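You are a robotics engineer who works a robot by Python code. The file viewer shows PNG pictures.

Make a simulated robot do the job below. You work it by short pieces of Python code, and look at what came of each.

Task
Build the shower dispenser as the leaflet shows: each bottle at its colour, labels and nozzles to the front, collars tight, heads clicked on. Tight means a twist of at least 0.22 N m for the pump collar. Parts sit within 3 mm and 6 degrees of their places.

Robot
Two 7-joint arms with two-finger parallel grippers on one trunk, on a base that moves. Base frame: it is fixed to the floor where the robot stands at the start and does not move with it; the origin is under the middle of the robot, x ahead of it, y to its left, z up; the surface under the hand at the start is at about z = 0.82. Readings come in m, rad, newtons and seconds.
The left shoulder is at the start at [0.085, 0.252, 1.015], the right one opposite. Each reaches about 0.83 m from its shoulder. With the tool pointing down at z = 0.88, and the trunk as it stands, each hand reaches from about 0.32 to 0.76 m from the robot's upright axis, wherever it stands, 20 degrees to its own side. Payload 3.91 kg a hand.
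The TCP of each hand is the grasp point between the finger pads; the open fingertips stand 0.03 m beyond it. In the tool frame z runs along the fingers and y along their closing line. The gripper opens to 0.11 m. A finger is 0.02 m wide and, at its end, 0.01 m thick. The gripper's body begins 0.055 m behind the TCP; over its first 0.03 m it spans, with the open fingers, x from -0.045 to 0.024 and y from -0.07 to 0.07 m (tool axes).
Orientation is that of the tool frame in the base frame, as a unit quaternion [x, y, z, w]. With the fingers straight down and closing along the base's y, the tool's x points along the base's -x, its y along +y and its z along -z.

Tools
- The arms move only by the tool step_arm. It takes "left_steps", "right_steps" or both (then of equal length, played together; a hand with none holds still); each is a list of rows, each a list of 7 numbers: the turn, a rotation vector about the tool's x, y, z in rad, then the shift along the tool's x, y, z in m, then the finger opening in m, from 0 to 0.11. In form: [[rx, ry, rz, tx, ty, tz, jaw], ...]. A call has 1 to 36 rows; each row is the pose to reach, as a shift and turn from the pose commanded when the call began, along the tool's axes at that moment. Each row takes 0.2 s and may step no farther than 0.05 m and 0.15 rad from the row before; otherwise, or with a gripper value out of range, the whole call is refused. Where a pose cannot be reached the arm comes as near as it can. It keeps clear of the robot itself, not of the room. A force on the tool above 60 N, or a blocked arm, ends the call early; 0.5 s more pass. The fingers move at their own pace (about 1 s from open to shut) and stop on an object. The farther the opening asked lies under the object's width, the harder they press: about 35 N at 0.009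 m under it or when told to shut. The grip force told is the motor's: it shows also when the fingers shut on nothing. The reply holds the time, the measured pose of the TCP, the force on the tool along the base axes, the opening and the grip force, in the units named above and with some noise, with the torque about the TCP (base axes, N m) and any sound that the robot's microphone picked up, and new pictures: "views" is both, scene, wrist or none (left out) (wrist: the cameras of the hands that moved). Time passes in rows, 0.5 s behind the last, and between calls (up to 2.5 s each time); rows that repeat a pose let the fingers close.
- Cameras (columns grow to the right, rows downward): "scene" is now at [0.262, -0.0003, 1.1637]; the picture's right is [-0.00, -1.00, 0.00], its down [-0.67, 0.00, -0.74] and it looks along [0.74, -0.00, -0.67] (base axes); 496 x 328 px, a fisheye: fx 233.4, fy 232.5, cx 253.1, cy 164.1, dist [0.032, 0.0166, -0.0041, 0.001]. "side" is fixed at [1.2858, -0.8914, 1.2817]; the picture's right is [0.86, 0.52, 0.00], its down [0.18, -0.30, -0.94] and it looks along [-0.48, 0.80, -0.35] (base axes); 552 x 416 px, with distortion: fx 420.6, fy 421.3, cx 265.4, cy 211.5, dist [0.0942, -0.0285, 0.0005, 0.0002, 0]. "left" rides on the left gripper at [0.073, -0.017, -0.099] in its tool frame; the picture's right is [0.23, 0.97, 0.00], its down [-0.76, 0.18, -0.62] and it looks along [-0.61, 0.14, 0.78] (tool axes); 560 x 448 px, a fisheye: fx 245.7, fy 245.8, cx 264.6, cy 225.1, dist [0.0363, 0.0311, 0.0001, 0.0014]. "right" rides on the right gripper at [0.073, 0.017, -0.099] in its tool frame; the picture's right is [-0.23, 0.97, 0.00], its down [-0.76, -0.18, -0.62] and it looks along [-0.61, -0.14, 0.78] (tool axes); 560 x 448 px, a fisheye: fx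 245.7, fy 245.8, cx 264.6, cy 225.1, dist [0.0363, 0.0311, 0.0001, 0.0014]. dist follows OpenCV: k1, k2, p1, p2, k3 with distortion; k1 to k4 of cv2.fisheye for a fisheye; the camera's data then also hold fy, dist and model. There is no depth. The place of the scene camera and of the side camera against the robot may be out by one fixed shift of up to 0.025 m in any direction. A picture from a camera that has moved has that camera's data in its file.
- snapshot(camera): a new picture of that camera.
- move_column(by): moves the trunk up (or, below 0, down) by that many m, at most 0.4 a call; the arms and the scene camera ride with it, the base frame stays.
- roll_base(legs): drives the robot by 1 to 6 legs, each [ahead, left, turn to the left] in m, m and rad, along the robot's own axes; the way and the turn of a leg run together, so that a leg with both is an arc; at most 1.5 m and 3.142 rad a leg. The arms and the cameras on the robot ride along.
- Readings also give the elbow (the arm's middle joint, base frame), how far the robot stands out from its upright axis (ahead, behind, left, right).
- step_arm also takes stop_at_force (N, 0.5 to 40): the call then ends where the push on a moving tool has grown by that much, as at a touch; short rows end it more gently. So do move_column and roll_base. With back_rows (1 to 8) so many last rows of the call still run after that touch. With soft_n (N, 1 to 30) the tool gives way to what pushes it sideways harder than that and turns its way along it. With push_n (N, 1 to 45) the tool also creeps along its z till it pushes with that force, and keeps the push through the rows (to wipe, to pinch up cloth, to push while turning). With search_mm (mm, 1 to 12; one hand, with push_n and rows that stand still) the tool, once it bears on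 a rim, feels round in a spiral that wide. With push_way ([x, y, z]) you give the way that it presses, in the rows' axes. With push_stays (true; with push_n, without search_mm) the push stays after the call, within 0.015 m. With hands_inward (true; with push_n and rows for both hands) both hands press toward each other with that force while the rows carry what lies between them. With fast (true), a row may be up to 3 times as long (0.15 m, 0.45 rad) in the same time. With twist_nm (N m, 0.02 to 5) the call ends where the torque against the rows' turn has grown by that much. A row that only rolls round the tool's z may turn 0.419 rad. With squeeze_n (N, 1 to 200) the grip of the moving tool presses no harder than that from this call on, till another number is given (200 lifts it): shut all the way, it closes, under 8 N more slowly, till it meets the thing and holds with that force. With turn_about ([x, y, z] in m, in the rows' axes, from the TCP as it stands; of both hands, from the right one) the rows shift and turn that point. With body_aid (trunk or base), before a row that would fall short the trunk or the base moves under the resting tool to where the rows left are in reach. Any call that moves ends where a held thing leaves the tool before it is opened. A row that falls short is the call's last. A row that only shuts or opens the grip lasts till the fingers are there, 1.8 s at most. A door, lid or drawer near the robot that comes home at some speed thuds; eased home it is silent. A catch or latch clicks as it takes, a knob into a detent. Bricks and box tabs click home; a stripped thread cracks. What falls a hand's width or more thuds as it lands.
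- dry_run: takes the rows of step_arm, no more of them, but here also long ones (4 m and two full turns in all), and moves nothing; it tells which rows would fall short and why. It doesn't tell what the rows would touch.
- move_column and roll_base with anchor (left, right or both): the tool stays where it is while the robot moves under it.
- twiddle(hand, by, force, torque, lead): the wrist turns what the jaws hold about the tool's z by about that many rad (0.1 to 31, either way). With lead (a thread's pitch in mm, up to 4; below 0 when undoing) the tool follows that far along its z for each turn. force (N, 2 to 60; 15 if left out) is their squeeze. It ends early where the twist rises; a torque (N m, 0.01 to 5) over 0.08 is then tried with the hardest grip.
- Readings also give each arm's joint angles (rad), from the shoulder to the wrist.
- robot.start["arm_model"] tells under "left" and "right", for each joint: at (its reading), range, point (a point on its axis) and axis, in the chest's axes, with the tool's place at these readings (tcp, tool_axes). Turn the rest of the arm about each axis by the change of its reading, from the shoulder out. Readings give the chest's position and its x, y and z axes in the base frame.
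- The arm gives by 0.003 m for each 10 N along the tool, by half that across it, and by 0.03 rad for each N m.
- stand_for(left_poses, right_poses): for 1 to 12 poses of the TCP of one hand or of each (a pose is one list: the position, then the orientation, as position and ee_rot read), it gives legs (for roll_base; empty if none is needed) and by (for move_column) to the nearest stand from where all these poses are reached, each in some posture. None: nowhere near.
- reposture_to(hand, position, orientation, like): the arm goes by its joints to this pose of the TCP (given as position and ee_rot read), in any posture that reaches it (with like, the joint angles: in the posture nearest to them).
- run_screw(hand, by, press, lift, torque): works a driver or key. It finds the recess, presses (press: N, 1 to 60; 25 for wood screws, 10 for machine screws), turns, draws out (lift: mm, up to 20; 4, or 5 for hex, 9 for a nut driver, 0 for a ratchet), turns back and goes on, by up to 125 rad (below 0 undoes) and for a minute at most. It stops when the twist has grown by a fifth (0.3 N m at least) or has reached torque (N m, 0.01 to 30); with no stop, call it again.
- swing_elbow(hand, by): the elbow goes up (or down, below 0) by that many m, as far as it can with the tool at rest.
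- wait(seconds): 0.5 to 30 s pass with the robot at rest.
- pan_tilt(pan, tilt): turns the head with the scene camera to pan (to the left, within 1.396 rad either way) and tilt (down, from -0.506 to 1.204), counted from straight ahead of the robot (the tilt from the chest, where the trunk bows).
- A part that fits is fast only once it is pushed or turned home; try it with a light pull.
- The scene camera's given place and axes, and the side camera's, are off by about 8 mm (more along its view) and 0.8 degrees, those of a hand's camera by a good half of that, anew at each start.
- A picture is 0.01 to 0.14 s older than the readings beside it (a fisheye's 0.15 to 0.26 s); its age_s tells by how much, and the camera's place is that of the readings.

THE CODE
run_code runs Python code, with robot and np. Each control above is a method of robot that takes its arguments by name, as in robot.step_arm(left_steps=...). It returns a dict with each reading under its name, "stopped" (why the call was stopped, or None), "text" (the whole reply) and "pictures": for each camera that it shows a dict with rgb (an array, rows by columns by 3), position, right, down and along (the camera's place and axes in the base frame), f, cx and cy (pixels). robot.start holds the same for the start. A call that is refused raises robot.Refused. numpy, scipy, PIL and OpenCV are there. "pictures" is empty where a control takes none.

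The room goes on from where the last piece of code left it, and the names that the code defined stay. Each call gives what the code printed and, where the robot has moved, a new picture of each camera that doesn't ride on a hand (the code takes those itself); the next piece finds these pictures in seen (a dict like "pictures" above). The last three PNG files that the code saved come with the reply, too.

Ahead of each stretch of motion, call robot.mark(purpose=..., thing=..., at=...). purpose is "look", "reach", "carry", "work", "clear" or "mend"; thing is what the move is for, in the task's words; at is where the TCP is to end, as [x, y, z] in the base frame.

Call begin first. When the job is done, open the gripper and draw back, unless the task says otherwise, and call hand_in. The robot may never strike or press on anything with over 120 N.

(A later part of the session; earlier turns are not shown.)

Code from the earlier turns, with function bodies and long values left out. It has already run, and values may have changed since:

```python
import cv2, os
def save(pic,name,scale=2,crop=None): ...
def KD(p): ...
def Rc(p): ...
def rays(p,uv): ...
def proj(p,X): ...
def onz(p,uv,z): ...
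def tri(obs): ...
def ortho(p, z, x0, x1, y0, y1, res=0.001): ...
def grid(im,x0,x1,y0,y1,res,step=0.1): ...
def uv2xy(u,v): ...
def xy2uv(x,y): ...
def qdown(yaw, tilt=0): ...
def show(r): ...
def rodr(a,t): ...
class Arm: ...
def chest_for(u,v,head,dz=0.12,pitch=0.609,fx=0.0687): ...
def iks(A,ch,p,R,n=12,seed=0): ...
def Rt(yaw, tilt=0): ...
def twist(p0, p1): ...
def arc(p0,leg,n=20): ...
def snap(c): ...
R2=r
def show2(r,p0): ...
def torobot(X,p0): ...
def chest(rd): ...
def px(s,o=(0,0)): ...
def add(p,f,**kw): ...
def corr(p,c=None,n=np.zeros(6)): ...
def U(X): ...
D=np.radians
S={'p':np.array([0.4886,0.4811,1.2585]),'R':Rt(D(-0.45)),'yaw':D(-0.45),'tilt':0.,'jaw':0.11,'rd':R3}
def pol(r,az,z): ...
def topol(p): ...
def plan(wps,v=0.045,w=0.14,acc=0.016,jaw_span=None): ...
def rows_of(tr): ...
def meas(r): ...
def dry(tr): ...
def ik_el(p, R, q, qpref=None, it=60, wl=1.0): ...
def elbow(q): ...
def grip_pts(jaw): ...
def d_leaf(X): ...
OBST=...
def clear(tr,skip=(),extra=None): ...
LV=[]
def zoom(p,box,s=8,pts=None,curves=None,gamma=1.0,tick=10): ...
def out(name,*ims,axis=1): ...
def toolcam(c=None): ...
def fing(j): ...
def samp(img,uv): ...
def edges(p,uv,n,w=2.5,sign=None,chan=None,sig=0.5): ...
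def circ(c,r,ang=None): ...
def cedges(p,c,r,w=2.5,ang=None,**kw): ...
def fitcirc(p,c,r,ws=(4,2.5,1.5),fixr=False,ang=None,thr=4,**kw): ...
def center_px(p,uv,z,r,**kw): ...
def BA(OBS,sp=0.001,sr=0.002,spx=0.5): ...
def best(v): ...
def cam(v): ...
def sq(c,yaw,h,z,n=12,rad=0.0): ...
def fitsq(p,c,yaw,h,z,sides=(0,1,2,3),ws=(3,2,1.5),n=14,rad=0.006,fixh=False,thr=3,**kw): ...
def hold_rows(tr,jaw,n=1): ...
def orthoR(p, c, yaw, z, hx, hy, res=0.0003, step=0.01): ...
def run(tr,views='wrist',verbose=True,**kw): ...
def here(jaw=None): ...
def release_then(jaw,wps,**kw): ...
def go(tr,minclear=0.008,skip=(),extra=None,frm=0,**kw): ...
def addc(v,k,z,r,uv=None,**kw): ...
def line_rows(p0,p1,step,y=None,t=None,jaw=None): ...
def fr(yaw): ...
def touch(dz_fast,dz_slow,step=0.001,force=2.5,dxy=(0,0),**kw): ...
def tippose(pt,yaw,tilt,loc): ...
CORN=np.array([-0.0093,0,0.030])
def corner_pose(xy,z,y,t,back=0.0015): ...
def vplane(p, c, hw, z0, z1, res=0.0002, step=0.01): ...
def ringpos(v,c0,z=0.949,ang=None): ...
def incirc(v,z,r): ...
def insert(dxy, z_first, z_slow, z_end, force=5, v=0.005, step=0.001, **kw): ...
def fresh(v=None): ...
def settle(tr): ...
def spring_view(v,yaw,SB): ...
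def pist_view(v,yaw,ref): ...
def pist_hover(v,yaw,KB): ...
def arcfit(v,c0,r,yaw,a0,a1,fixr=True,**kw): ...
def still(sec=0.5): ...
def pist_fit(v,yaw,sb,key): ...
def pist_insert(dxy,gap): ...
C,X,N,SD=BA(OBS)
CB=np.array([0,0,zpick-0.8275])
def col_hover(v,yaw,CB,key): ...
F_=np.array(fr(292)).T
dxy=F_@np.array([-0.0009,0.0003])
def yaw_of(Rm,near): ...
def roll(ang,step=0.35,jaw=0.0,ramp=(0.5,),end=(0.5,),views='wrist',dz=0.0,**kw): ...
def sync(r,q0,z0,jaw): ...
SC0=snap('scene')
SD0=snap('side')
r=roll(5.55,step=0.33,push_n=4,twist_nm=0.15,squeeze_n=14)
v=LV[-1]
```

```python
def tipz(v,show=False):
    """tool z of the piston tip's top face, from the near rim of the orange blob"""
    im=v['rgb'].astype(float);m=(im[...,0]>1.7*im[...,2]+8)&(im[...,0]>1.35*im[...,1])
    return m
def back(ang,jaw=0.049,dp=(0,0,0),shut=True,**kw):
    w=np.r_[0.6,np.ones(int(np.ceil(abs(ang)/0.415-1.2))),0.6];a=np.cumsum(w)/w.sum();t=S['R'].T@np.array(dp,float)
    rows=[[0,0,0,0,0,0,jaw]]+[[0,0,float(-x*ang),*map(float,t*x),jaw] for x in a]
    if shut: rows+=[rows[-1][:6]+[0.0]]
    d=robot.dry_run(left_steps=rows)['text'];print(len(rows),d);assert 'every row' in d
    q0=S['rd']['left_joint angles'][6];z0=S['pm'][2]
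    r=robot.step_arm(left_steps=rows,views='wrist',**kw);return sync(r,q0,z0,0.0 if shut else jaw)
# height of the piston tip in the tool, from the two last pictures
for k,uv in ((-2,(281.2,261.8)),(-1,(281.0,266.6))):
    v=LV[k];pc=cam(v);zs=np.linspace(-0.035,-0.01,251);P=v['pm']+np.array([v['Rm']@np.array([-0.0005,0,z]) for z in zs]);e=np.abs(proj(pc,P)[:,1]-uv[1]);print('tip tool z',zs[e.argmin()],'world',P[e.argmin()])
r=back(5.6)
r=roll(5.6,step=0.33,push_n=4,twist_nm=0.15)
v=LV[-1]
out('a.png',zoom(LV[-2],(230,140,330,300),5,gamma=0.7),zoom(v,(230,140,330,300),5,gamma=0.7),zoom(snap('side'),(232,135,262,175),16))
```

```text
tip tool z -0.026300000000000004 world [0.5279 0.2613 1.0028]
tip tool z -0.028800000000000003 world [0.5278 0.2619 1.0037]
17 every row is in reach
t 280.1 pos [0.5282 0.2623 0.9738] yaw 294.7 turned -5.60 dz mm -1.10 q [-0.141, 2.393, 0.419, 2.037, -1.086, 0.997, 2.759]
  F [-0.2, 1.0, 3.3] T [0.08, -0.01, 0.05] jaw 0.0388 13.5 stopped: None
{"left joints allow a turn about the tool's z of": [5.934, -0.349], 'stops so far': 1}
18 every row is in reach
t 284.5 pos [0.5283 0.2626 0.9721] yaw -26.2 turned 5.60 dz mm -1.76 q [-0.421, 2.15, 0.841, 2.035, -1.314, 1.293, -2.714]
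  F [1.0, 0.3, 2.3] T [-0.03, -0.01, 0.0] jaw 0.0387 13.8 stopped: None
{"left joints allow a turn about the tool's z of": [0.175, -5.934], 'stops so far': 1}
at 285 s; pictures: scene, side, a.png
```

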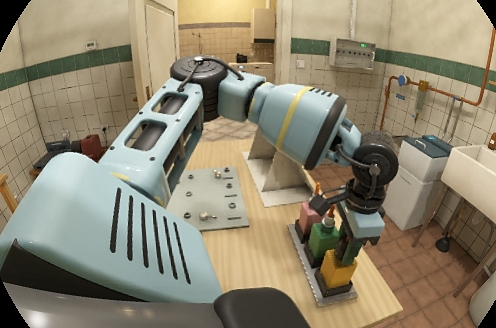

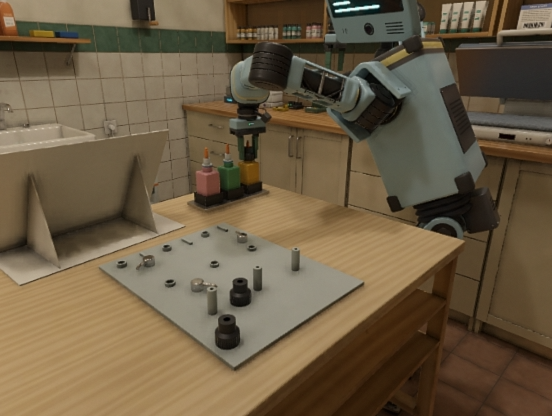

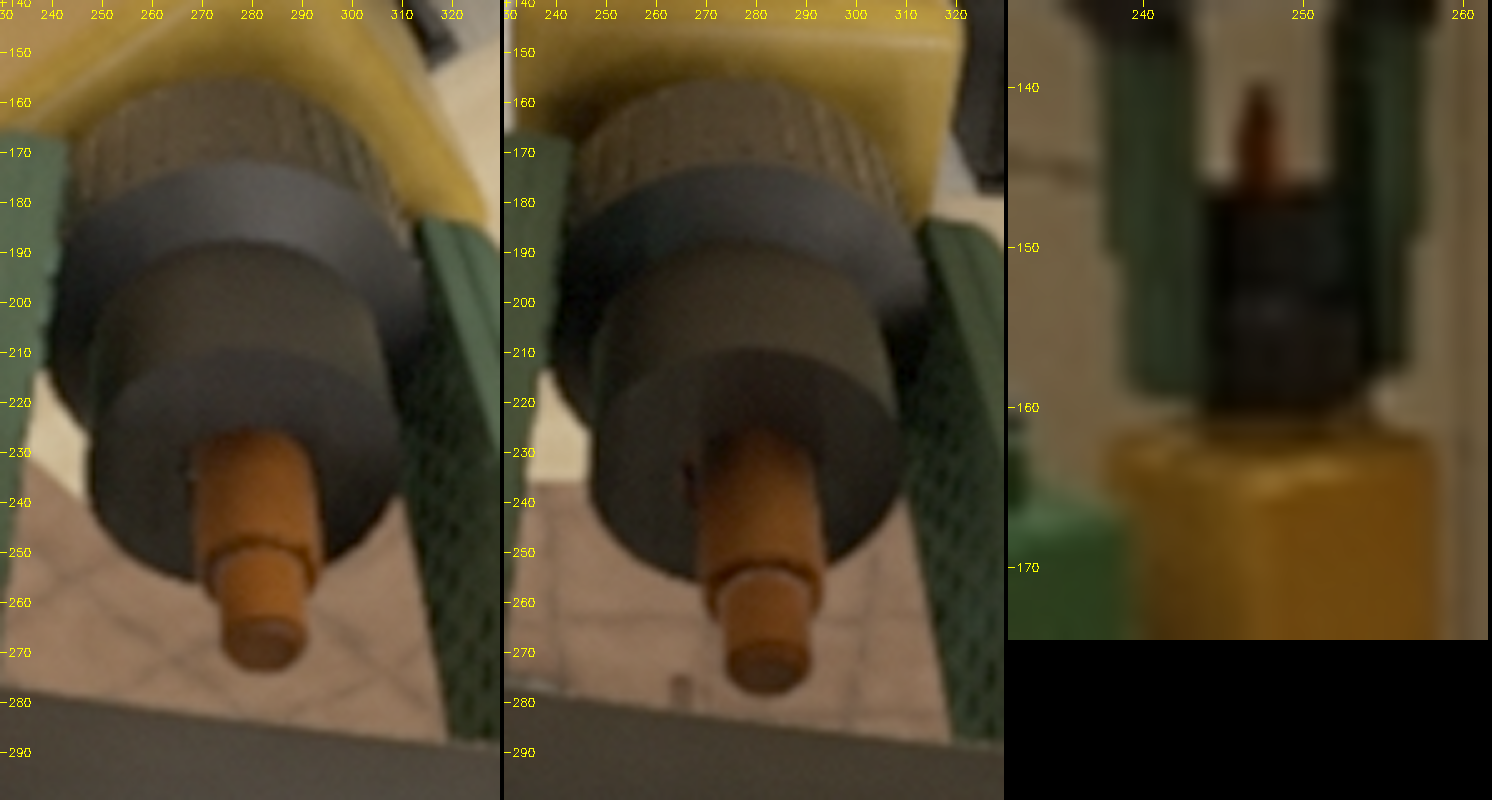

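```python
r=back(5.6,dp=(0,0,0.0005))
r=roll(5.6,step=0.33,push_n=4,twist_nm=0.15)
v=LV[-1]
out('a.png',zoom(LV[-2],(230,140,330,300),5,gamma=0.7),zoom(v,(230,140,330,300),5,gamma=0.7),zoom(snap('side'),(232,135,262,175),16))
```

```text
17 every row is in reach
t 289.5 pos [0.5277 0.2614 0.9715] yaw 295.0 turned -5.61 dz mm -0.62 q [-0.155, 2.384, 0.433, 2.035, -1.1, 1.005, 2.775]
  F [-0.1, 0.2, -0.8] T [0.0, -0.01, -0.02] jaw 0.039 13.2 stopped: None
{"left joints allow a turn about the tool's z of": [5.934, -0.349], 'stops so far': 1}
18 every row is in reach
t 293.9 pos [0.5283 0.2616 0.9696] yaw -26.5 turned 5.61 dz mm -1.89 q [-0.426, 2.149, 0.838, 2.033, -1.316, 1.288, -2.723]
  F [0.8, 1.7, 3.5] T [0.13, -0.03, 0.03] jaw 0.0393 13.5 stopped: None
{"left joints allow a turn about the tool's z of": [0.175, -5.934], 'stops so far': 1}
at 294 s; pictures: scene, side, a.png
```

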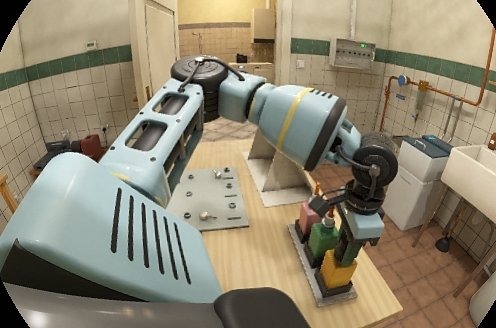

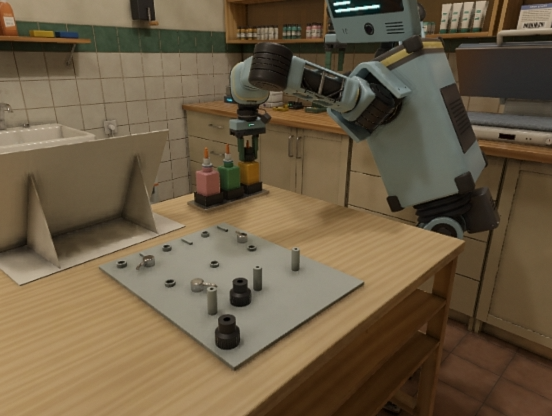

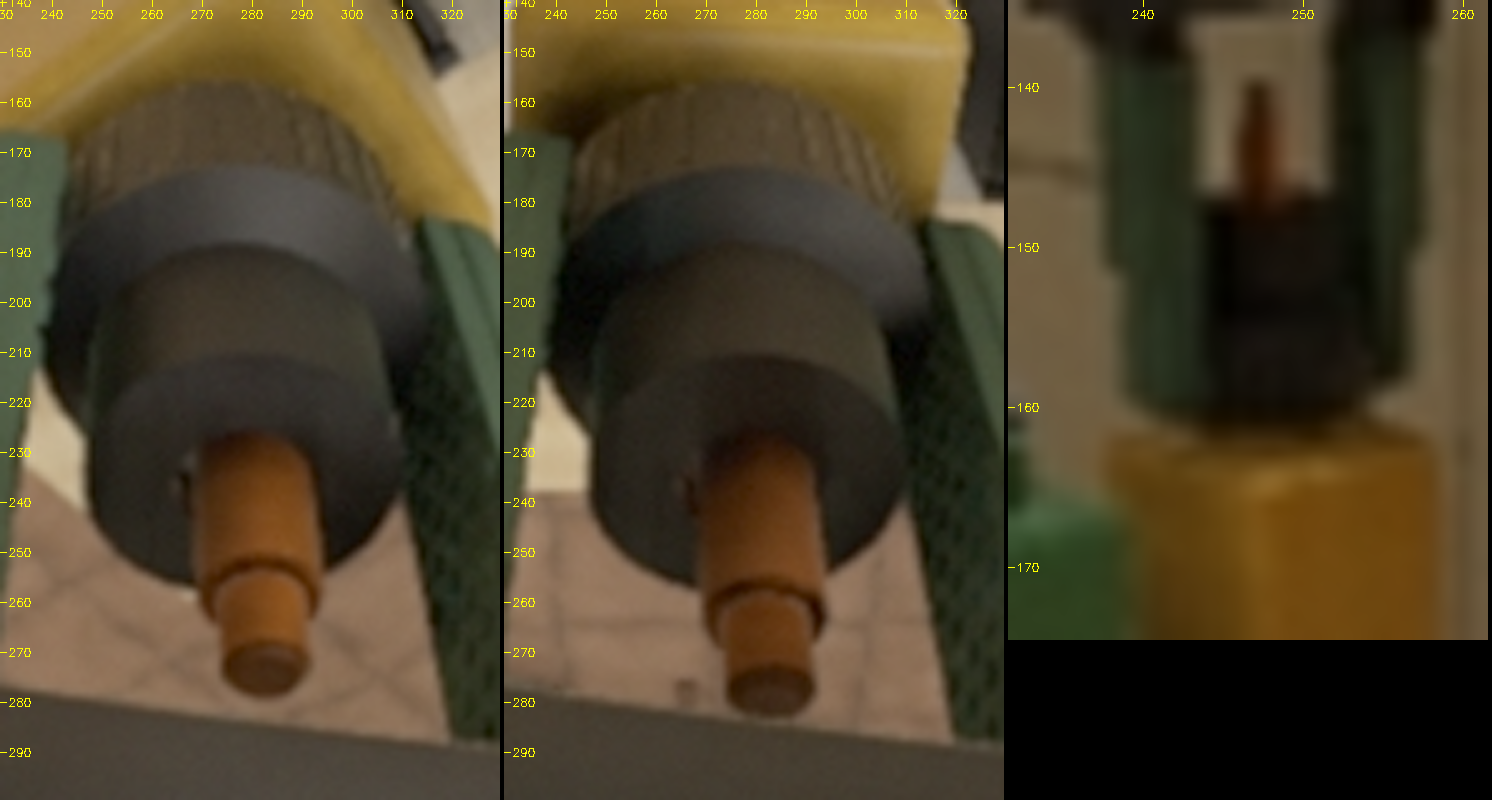

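```python
r=back(5.6,dp=(0,0,0.0005))
r=roll(5.6,step=0.28,push_n=4,twist_nm=0.15)
v=LV[-1]
out('a.png',zoom(LV[-2],(230,140,330,300),5,gamma=0.7),zoom(v,(230,140,330,300),5,gamma=0.7),zoom(snap('side'),(232,135,262,175),16))
```

```text
17 every row is in reach
t 298.7 pos [0.5278 0.2609 0.9691] yaw 294.7 turned -5.61 dz mm -0.46 q [-0.162, 2.375, 0.438, 2.037, -1.11, 1.007, 2.777]
  F [0.2, 1.5, -0.6] T [0.02, 0.03, 0.0] jaw 0.0394 14.2 stopped: None
{"left joints allow a turn about the tool's z of": [5.934, -0.349], 'stops so far': 1}
21 every row is in reach
t 301.2 pos [0.5276 0.263  0.9681] yaw 168.2 turned 2.21 dz mm -1.07 q [-0.288, 2.241, 0.642, 2.035, -1.234, 1.161, 0.642]
  F [-0.4, 0.5, 0.1] T [0.02, 0.04, -0.15] jaw 0.0387 11.7 stopped: stopped in row 10 (left hand): the torque grew by the amount asked; the commanded pose is now the measured one
{"left joints allow a turn about the tool's z of": [3.665, -2.443], 'stops so far': 1, 'stopped in row 10 (left hand)': 'the torque grew by the amount asked; the commanded pose is now the measured one'}
at 301 s; pictures: scene, side, a.png
```

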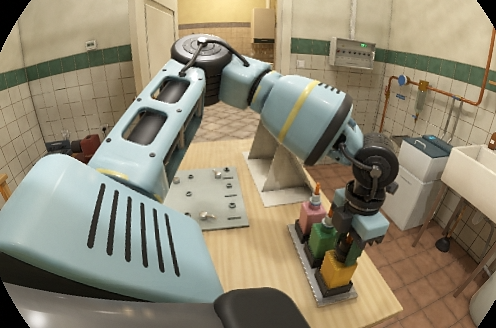

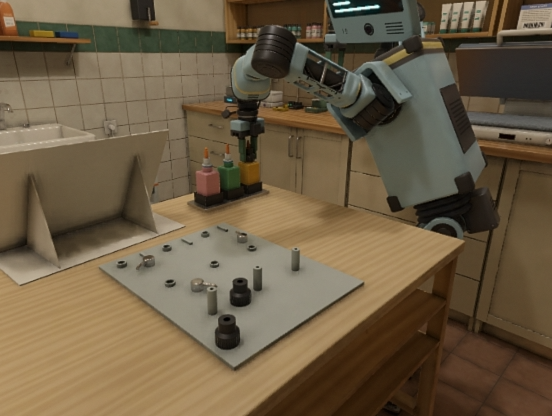

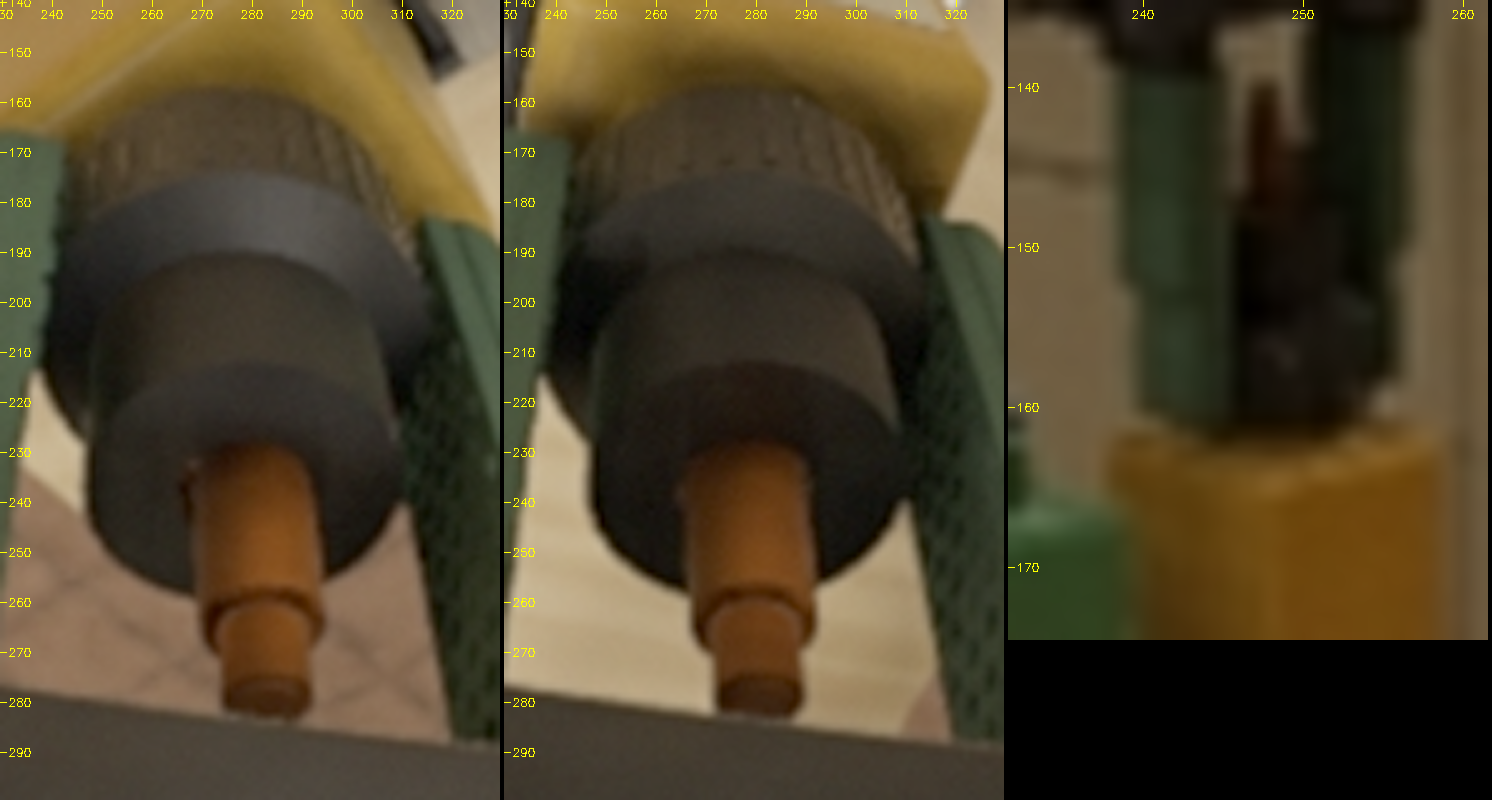

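```python
SC1=snap('scene');SD1=snap('side')
out('a.png',zoom(SC0,(280,200,372,312),8),zoom(SC1,(280,200,372,312),8))
out('b.png',zoom(SD0,(182,150,275,215),9),zoom(SD1,(182,150,275,215),9))
def shift(p0,p1,box):
    x0,y0,x1,y1=box;a=cv2.cvtColor(p0['rgb'],cv2.COLOR_RGB2GRAY);b=cv2.cvtColor(p1['rgb'],cv2.COLOR_RGB2GRAY)
    pts=cv2.goodFeaturesToTrack(a[y0:y1,x0:x1],12,0.05,3)+np.float32([x0,y0]);q,st,_=cv2.calcOpticalFlowPyrLK(a,b,pts,None,winSize=(9,9))
    return np.round(np.median((q-pts).reshape(-1,2),0),2)
print('side far end',shift(SD0,SD1,(185,190,225,215)),'near end',shift(SD0,SD1,(245,183,272,200)),'tray',shift(SD0,SD1,(110,230,260,300)))
print('scene far end',shift(SC0,SC1,(283,218,305,262)),'near end',shift(SC0,SC1,(310,285,362,310)),'tray',shift(SC0,SC1,(190,170,250,230)))
print(robot.start['text'][:0])
```

```text
side far end [ 0.01 -0.01] near end [0.01 0.1 ] tray [-0.01 -0.  ]
scene far end [-0.06 -0.6 ] near end [-0.32 -0.26] tray [-0.13 -0.32]
at 301 s; pictures: a.png, b.png
```

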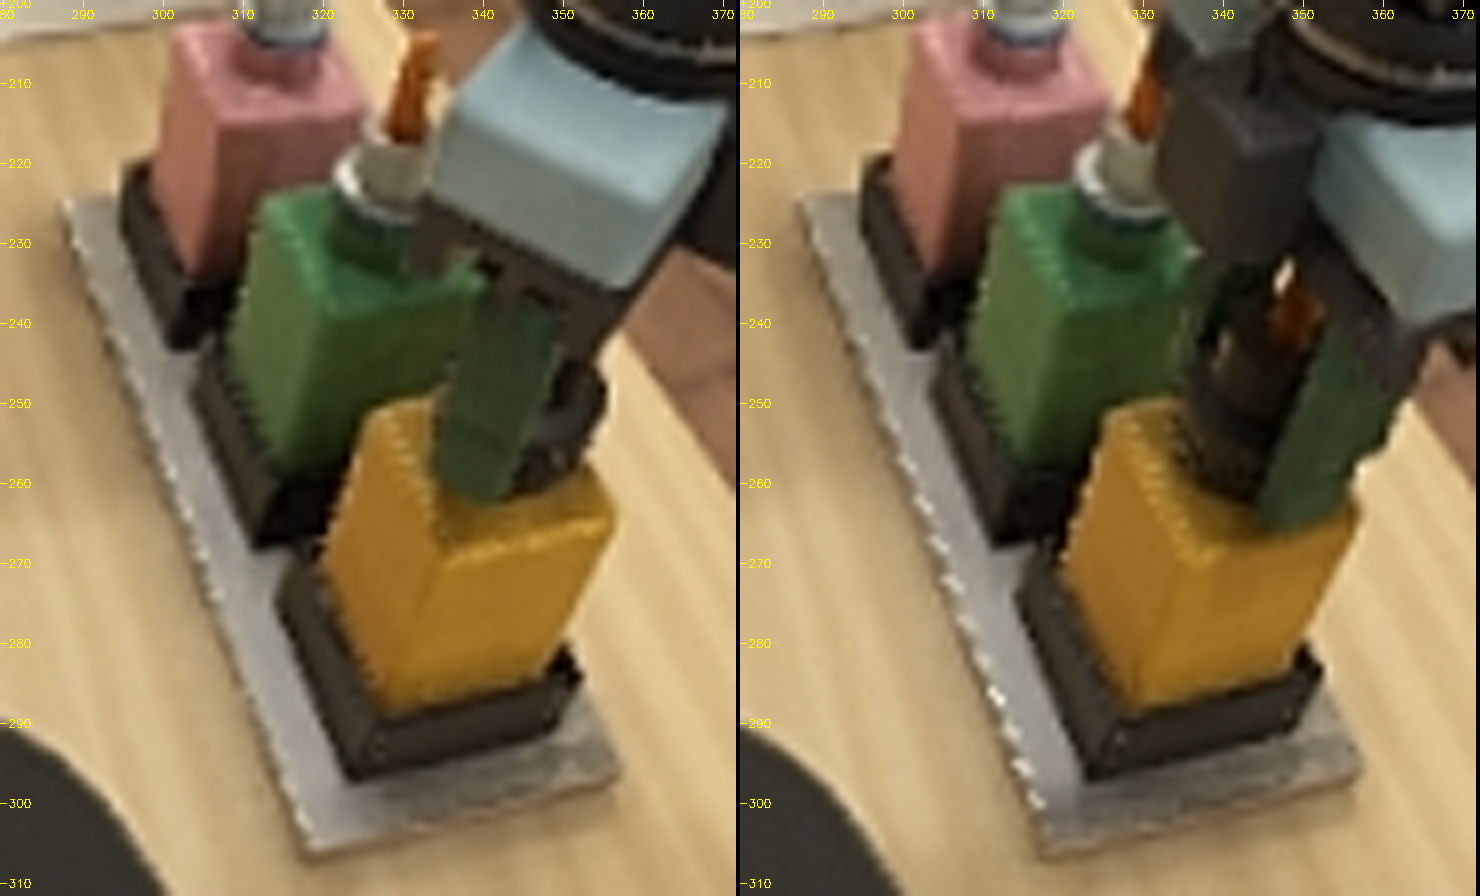

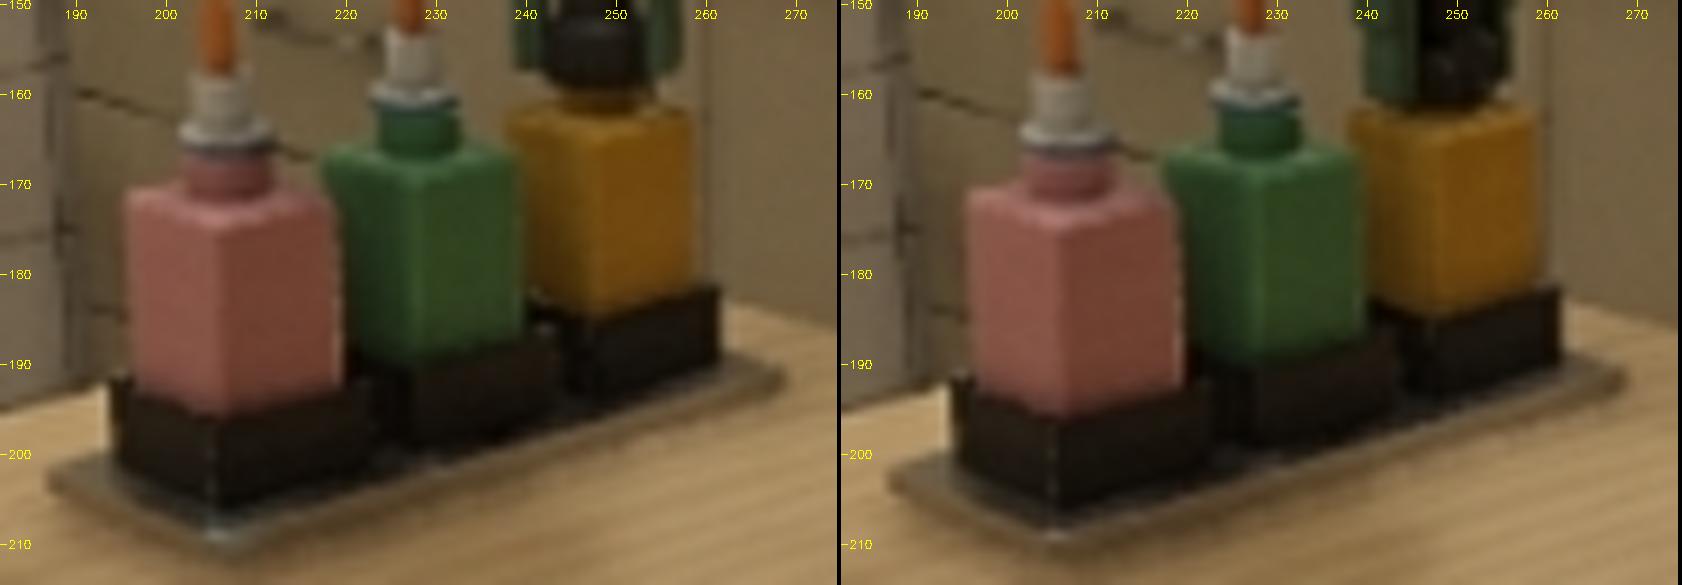

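```python
r=roll(0.06,step=0.02,ramp=(),end=(),squeeze_n=25)
```

```text
3 every row is in reach
t 302.0 pos [0.5276 0.263  0.9677] yaw 165.1 turned 0.05 dz mm -0.31 q [-0.29, 2.239, 0.646, 2.037, -1.237, 1.164, 0.59]
  F [-1.0, -0.5, 0.8] T [0.01, 0.01, 0.04] jaw 0.0384 19.9 stopped: None
{"left joints allow a turn about the tool's z of": [3.665, -2.618], 'stops so far': 1}
at 302 s; pictures: scene, side
```

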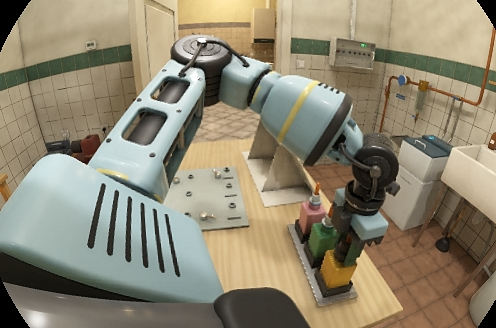

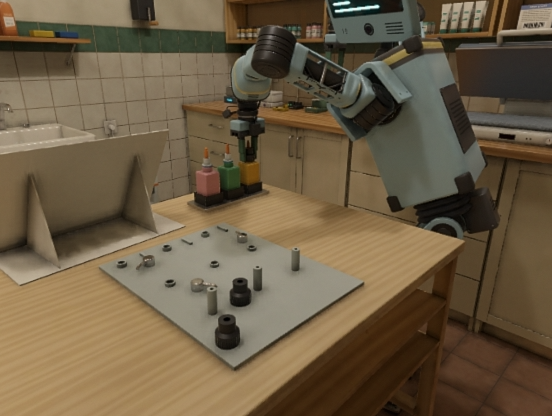

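```python
r=roll(1.0,step=0.03,ramp=(),end=(),twist_nm=0.29)
SD1=snap('side')
print('side far end',shift(SD0,SD1,(185,190,225,215)),'near end',shift(SD0,SD1,(245,183,272,200)))
out('a.png',zoom(LV[-2],(200,100,350,300),4,gamma=0.7),zoom(LV[-1],(200,100,350,300),4,gamma=0.7))
```

```text
34 every row is in reach
t 302.9 pos [0.5273 0.2632 0.9677] yaw 164.7 turned 0.01 dz mm -0.04 q [-0.29, 2.241, 0.644, 2.037, -1.236, 1.162, 0.583]
  F [0.0, -1.3, 0.3] T [-0.05, -0.02, 0.0] jaw 0.0384 20.2 stopped: stopped in row 2 (left hand): the torque grew by the amount asked; the commanded pose is now the measured one
{"left joints allow a turn about the tool's z of": [3.665, -2.618], 'stops so far': 1, 'stopped in row 2 (left hand)': 'the torque grew by the amount asked; the commanded pose is now the measured one'}
side far end [-0.   -0.01] near end [0.04 0.01]
at 303 s; pictures: scene, side, a.png
```

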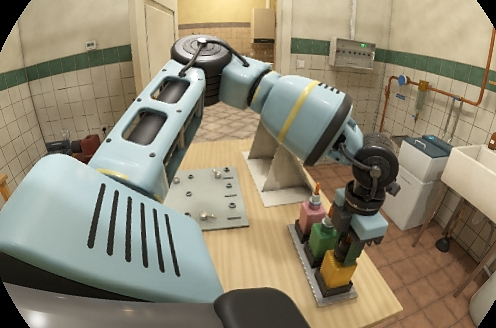

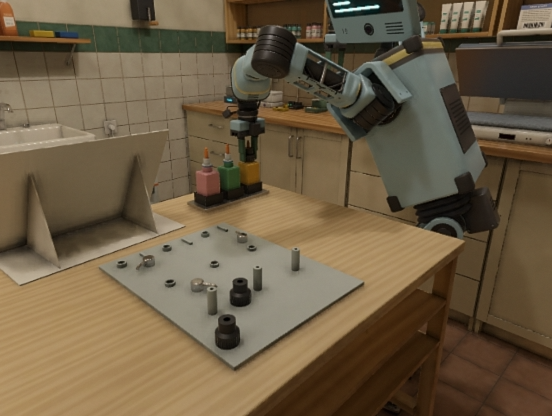

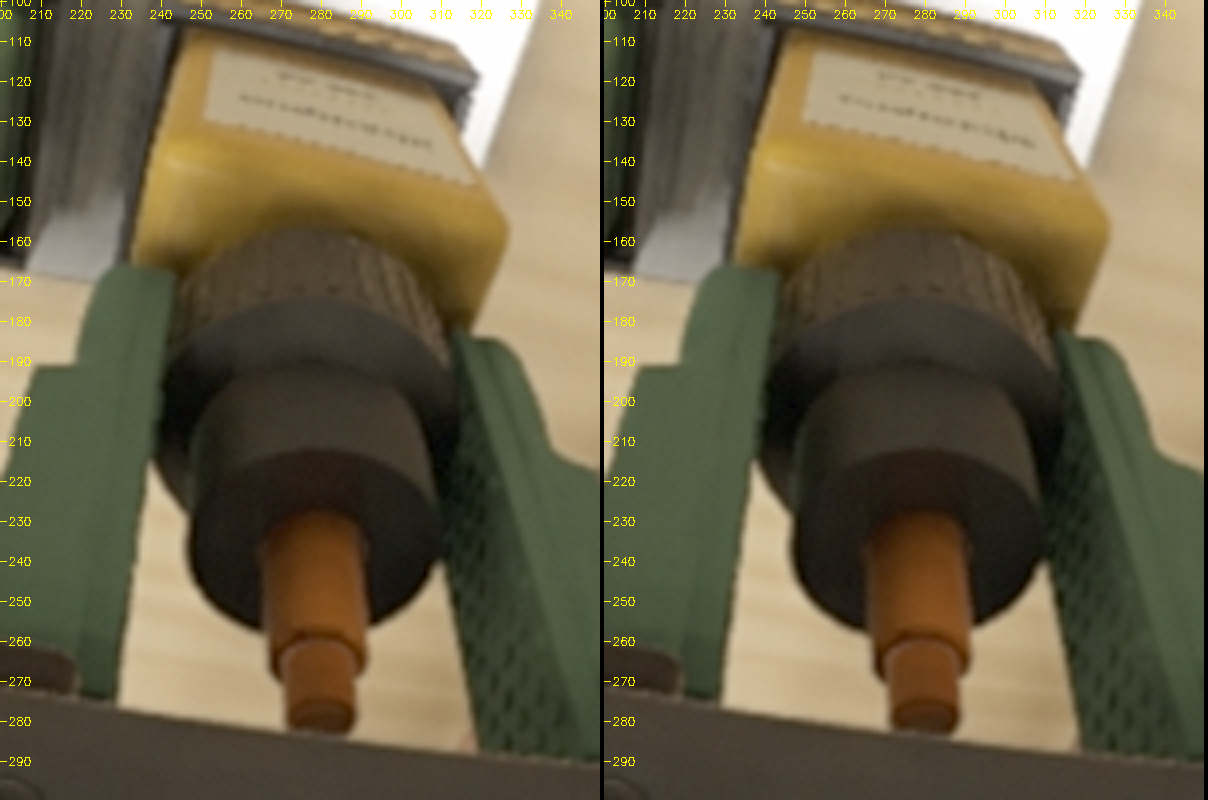

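```python
def holdtw(a,n=2):
    rows=[[0,0,a,0,0,0,0.0]]*(n+1)
    q0=S['rd']['left_joint angles'][6];z0=S['pm'][2]
    r=robot.step_arm(left_steps=rows,views='wrist');return sync(r,q0,z0,0.0)
r=holdtw(0.02)
print(r['text'][:420])
```

```text
t 303.5 pos [0.5275 0.2628 0.9681] yaw 163.4 turned 0.02 dz mm 0.41 q [-0.291, 2.239, 0.646, 2.035, -1.237, 1.164, 0.56]
  F [0.8, 0.2, 0.2] T [-0.01, 0.02, 0.01] jaw 0.0384 20.3 stopped: None
{'left_mean force': [-0.14, 0.18, -0.07], "left joints allow a turn about the tool's z of": [3.491, -2.618], 'stops so far': 1}
time: 303.5
left_position: [0.5274, 0.2634, 0.968]
left_ee_rot: [0.145, 0.989, 0.001, 0.0]
left_ft_force: [0.8, 0.2, 0.2]
left_mean force: [-0.14, 0.18, -0.07]
left_wrist_torque: [-0.01, 0.02, 0.01]
left_gripper_width: 0.0384
left_gripper_force: 20.3
left_joint angles: [-0.291, 2.239, 0.646, 2.035, -1.237, 1.164, 0.56]
left_elbow: [0.7371, 0.0685, 1.2715]
right_position: [0.6002, 0.7764, 1.2254]
right_ee_rot: [1.0, -
at 304 s; pictures: scene, side
```

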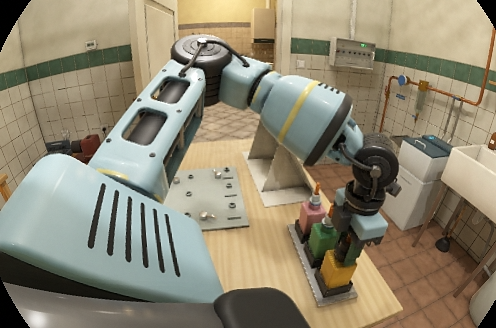

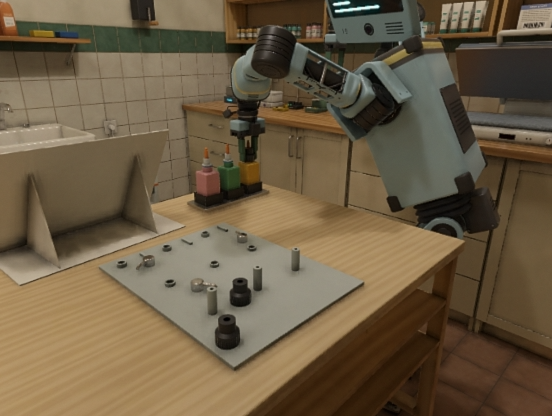

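```python
def strip(v,r=0.0205,zs=np.linspace(0.019,0.031,13),an=np.radians(np.arange(-60,60.01,0.25))):
    pc=cam(v);g=cv2.cvtColor(v['rgb'],cv2.COLOR_RGB2GRAY).astype(np.float32)
    P=np.array([[[r*np.cos(a),r*np.sin(a),z] for a in an] for z in zs]).reshape(-1,3)
    uv=proj(pc,v['pm']+P@v['Rm'].T).astype(np.float32).reshape(len(zs),len(an),2)
    return cv2.remap(g,uv[...,0],uv[...,1],cv2.INTER_CUBIC)
from scipy.ndimage import gaussian_filter1d as gf
ims=[];sig=[]
for v in LV[-5:]:
    s=strip(v);s=s-gf(s,20,axis=1);sig.append(s.mean(0));ims.append(cv2.resize(np.clip(128+s*14,0,255).astype(np.uint8),None,fx=3,fy=8))
    print(np.degrees(yaw_of(v['Rm'],3)))
cv2.imwrite('a.png',np.vstack(ims))
for i in range(1,5):
    c=[np.corrcoef(sig[i-1][100:-100],np.roll(sig[i],-k)[100:-100])[0,1] for k in range(-90,91)];k=int(np.argmax(c));print(i,(k-90)*0.25,round(c[k],2),round(c[90],2))
out('b.png',*[orthoR(cam(v),np.r_[0.5275,0.262,0.926],165.2,0.926,0.04,0.045,0.0002,0.005) for v in LV[-4:]])
```

```text
294.7469199579682
168.22529126738155
165.10572868489925
164.71473636856632
163.42143834656335
1 -6.75 0.78 -0.58
2 0.0 0.88 0.88
3 -0.25 0.96 0.95
4 0.0 0.98 0.98
at 304 s; pictures: a.png, b.png
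```

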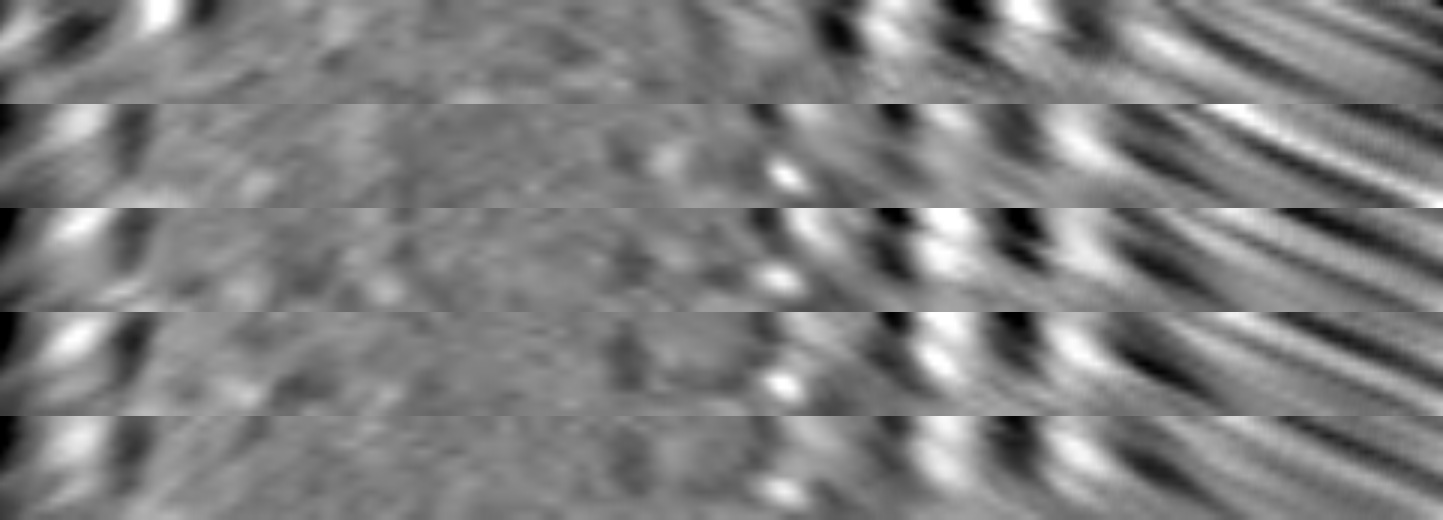

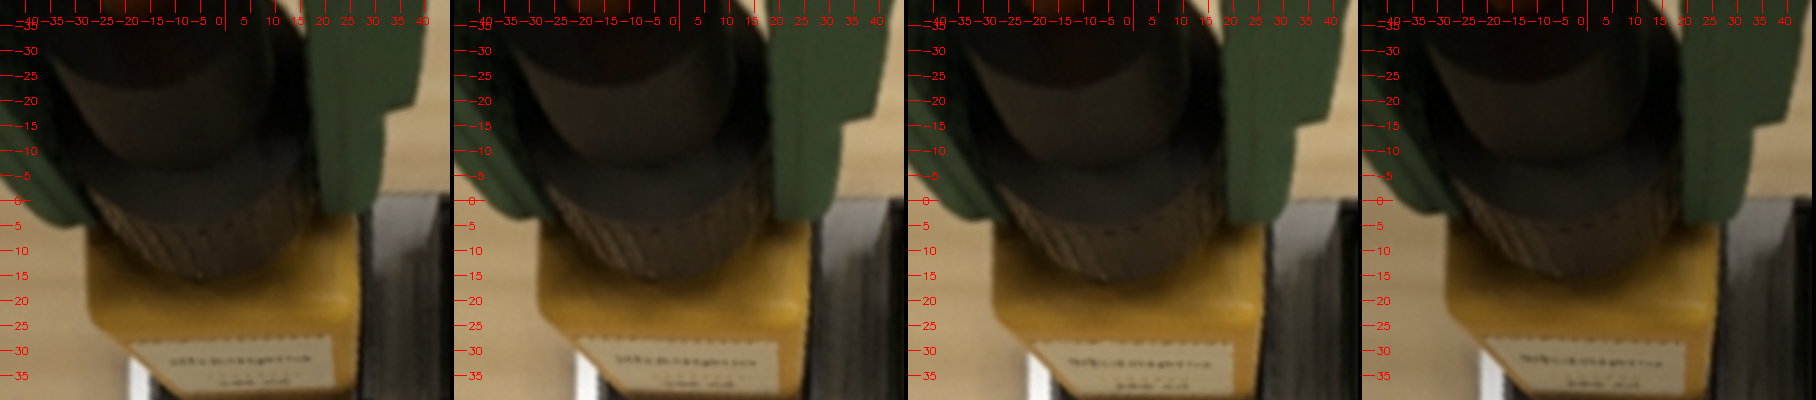

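```python
r=holdtw(0.025,n=0)
```

```text
t 304.0 pos [0.5275 0.2631 0.9681] yaw 162.9 turned 0.01 dz mm 0.03 q [-0.291, 2.239, 0.646, 2.035, -1.237, 1.164, 0.552]
  F [-0.1, 0.4, 0.8] T [0.04, 0.0, 0.48] jaw 0.0384 20.3 stopped: None
{"left joints allow a turn about the tool's z of": [3.491, -2.618], 'stops so far': 1}
at 304 s; pictures: scene, side
```

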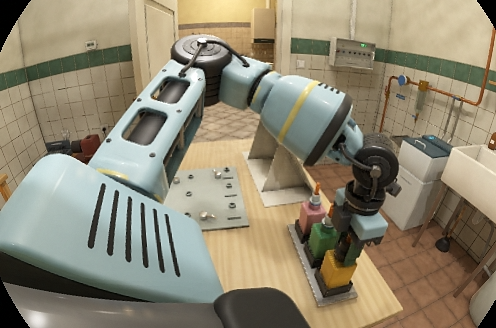

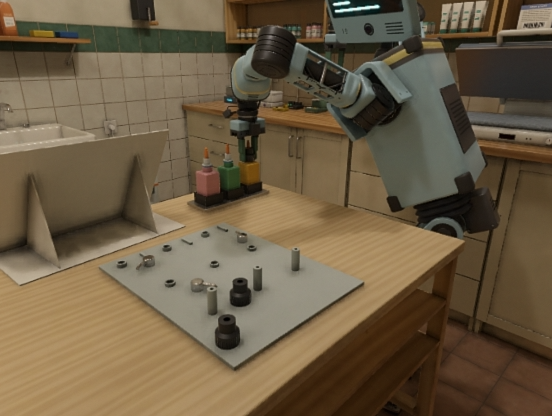

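```python
S['yaw']=D(162.1);S['R']=Rt(S['yaw'],0)
print(CORN,X['c2'],X['c3'],S['p'],S['pm'],S['bias'])
for t in (0,4,6,8,10):
    p=np.r_[X['c2'][:2],0.8325]-Rt(D(268),D(t))@np.array([0,0,0.03])
    tr=[(S['p']+[0,0,0.09],S['R'],0.06,S['yaw'],0),(pol(0.45,240,1.05),Rt(D(230),0),0.06,0,0),(p+[0,0,0.05],Rt(D(268),D(t)),0.06,0,0),(p-S['bias'],Rt(D(268),D(t)),0.06,0,0)]
    print(t,p,dry(tr)[:300])
```

```text
[-0.0093  0.      0.03  ] [ 0.8885 -0.3143  0.8717] [ 0.9394 -0.4245  0.8714] [0.5289 0.2642 0.9729] [0.5275 0.2631 0.9681] [-0.0014 -0.001  -0.0047]
0 [ 0.8885 -0.3143  0.8625] every row is in reach
4 [ 0.8885 -0.3122  0.8624] every row is in reach
6 [ 0.8886 -0.3111  0.8623] every row is in reach
8 [ 0.8886 -0.3101  0.8622] every row is in reach
10 [ 0.8887 -0.309   0.862 ] every row is in reach
at 304 s; pictures: scene, side
```

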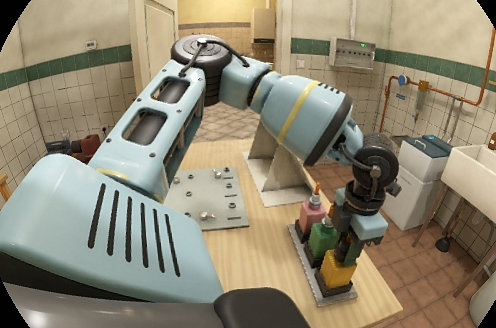

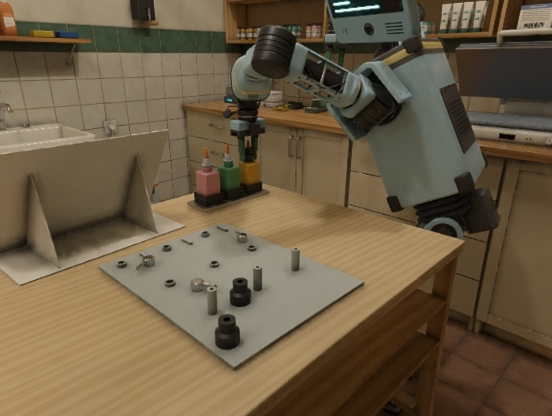

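```python
OBST['Py']=(np.array([0.5277,0.2622]),0.006,1.003);OBST['Cy']=(np.array([0.5277,0.2622]),0.0205,0.978)
b=np.array([-0.0015,-0.001,-0.004]);p0=S['p'].copy()
YC2=268
hov=np.r_[X['c2'][:2],0.912]-b
wps=[(p0+[0,0,0.045],164,0,0.062),(p0+[0.015,-0.008,0.078],170,0,0.062),(np.array([0.62,0.15,1.05]),195,0,0.062),(np.array([0.76,-0.10,1.00]),235,0,0.062),(hov+[-0.022,0.04,0.028],262,0,0.062),(hov,YC2,0,0.062)]
tr=release_then(0.062,wps)
print(len(tr),dry(tr),clear(tr[1:],skip=('yellow',)),clear(tr[5:]))
```

```text
23 every row is in reach {'Cy': (0.01, 1), 'c2': (0.018, 21), 'green': (0.022, 0), 'Pg': (0.022, 0), 'Py': (0.024, 0)} {'c2': (0.018, 17), 'post2': (0.032, 14), 'Py': (0.04, 0), 'post3': (0.043, 17), 'z2': (0.044, 17)}
at 304 s; pictures: scene, side
```

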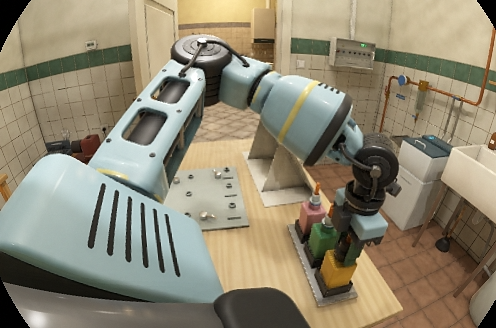

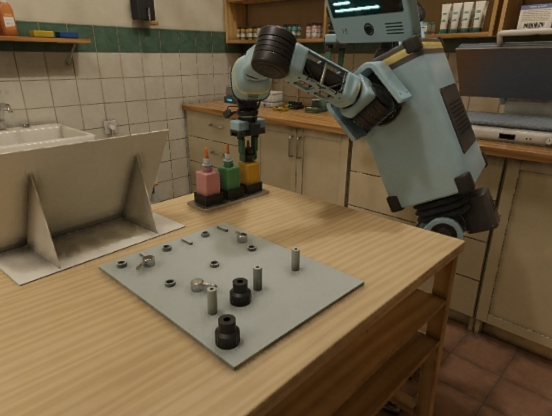

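```python
robot.mark(purpose='reach',thing='pump collar',at=[0.8885,-0.3143,0.864])
r=go(tr,minclear=0.008,skip=('yellow',))
v=still()
pc=cam(v)
c,rr,m,e=fitcirc(pc,np.r_[X['c2'][:2],0.871],0.0057,sign=1,thr=2);print('hole',c,rr,m,(c-v['pm'])[:2]@np.array(fr(YC2)).T)
out('a.png',zoom(v,(200,90,360,260),5,curves=[e,proj(pc,circ(np.r_[c[:2],0.8275],0.0205))],gamma=0.7),zoom(snap('side'),(182,130,275,215),8))
```

```text
23 rows; every row is in reach {'Cy': (0.01, 2), 'green': (0.014, 0), 'c2': (0.018, 22), 'Pg': (0.022, 0), 'Py': (0.024, 0)}
t 309.9 pos [ 0.888  -0.3148  0.9097] d mm [-2.  -1.6 -6.3] dr mrad [ 1.5  6.6 -4.8] spread [0.3 0.3 0.7]
  q [-0.747, 1.306, 1.398, 0.581, -1.744, 1.581, 0.291] elbow [0.9604, -0.0144, 1.1019] chest z 1.1347
  F [-0.3, -0.1, -0.2] T [-0.02, 0.0, 0.01] jaw 0.0615 0.0 stopped: None  view 88
settle: px [2.4786 4.6446] mm [-0.4 -0.7  0.2] t 310.4 F [-0.15, -0.08, -0.36]
hole [ 0.8888 -0.3135  0.871 ] 0.005839607754771822 0.09302523859552873 [-0.0021  0.0012]
at 310 s; pictures: scene, side, a.png
```

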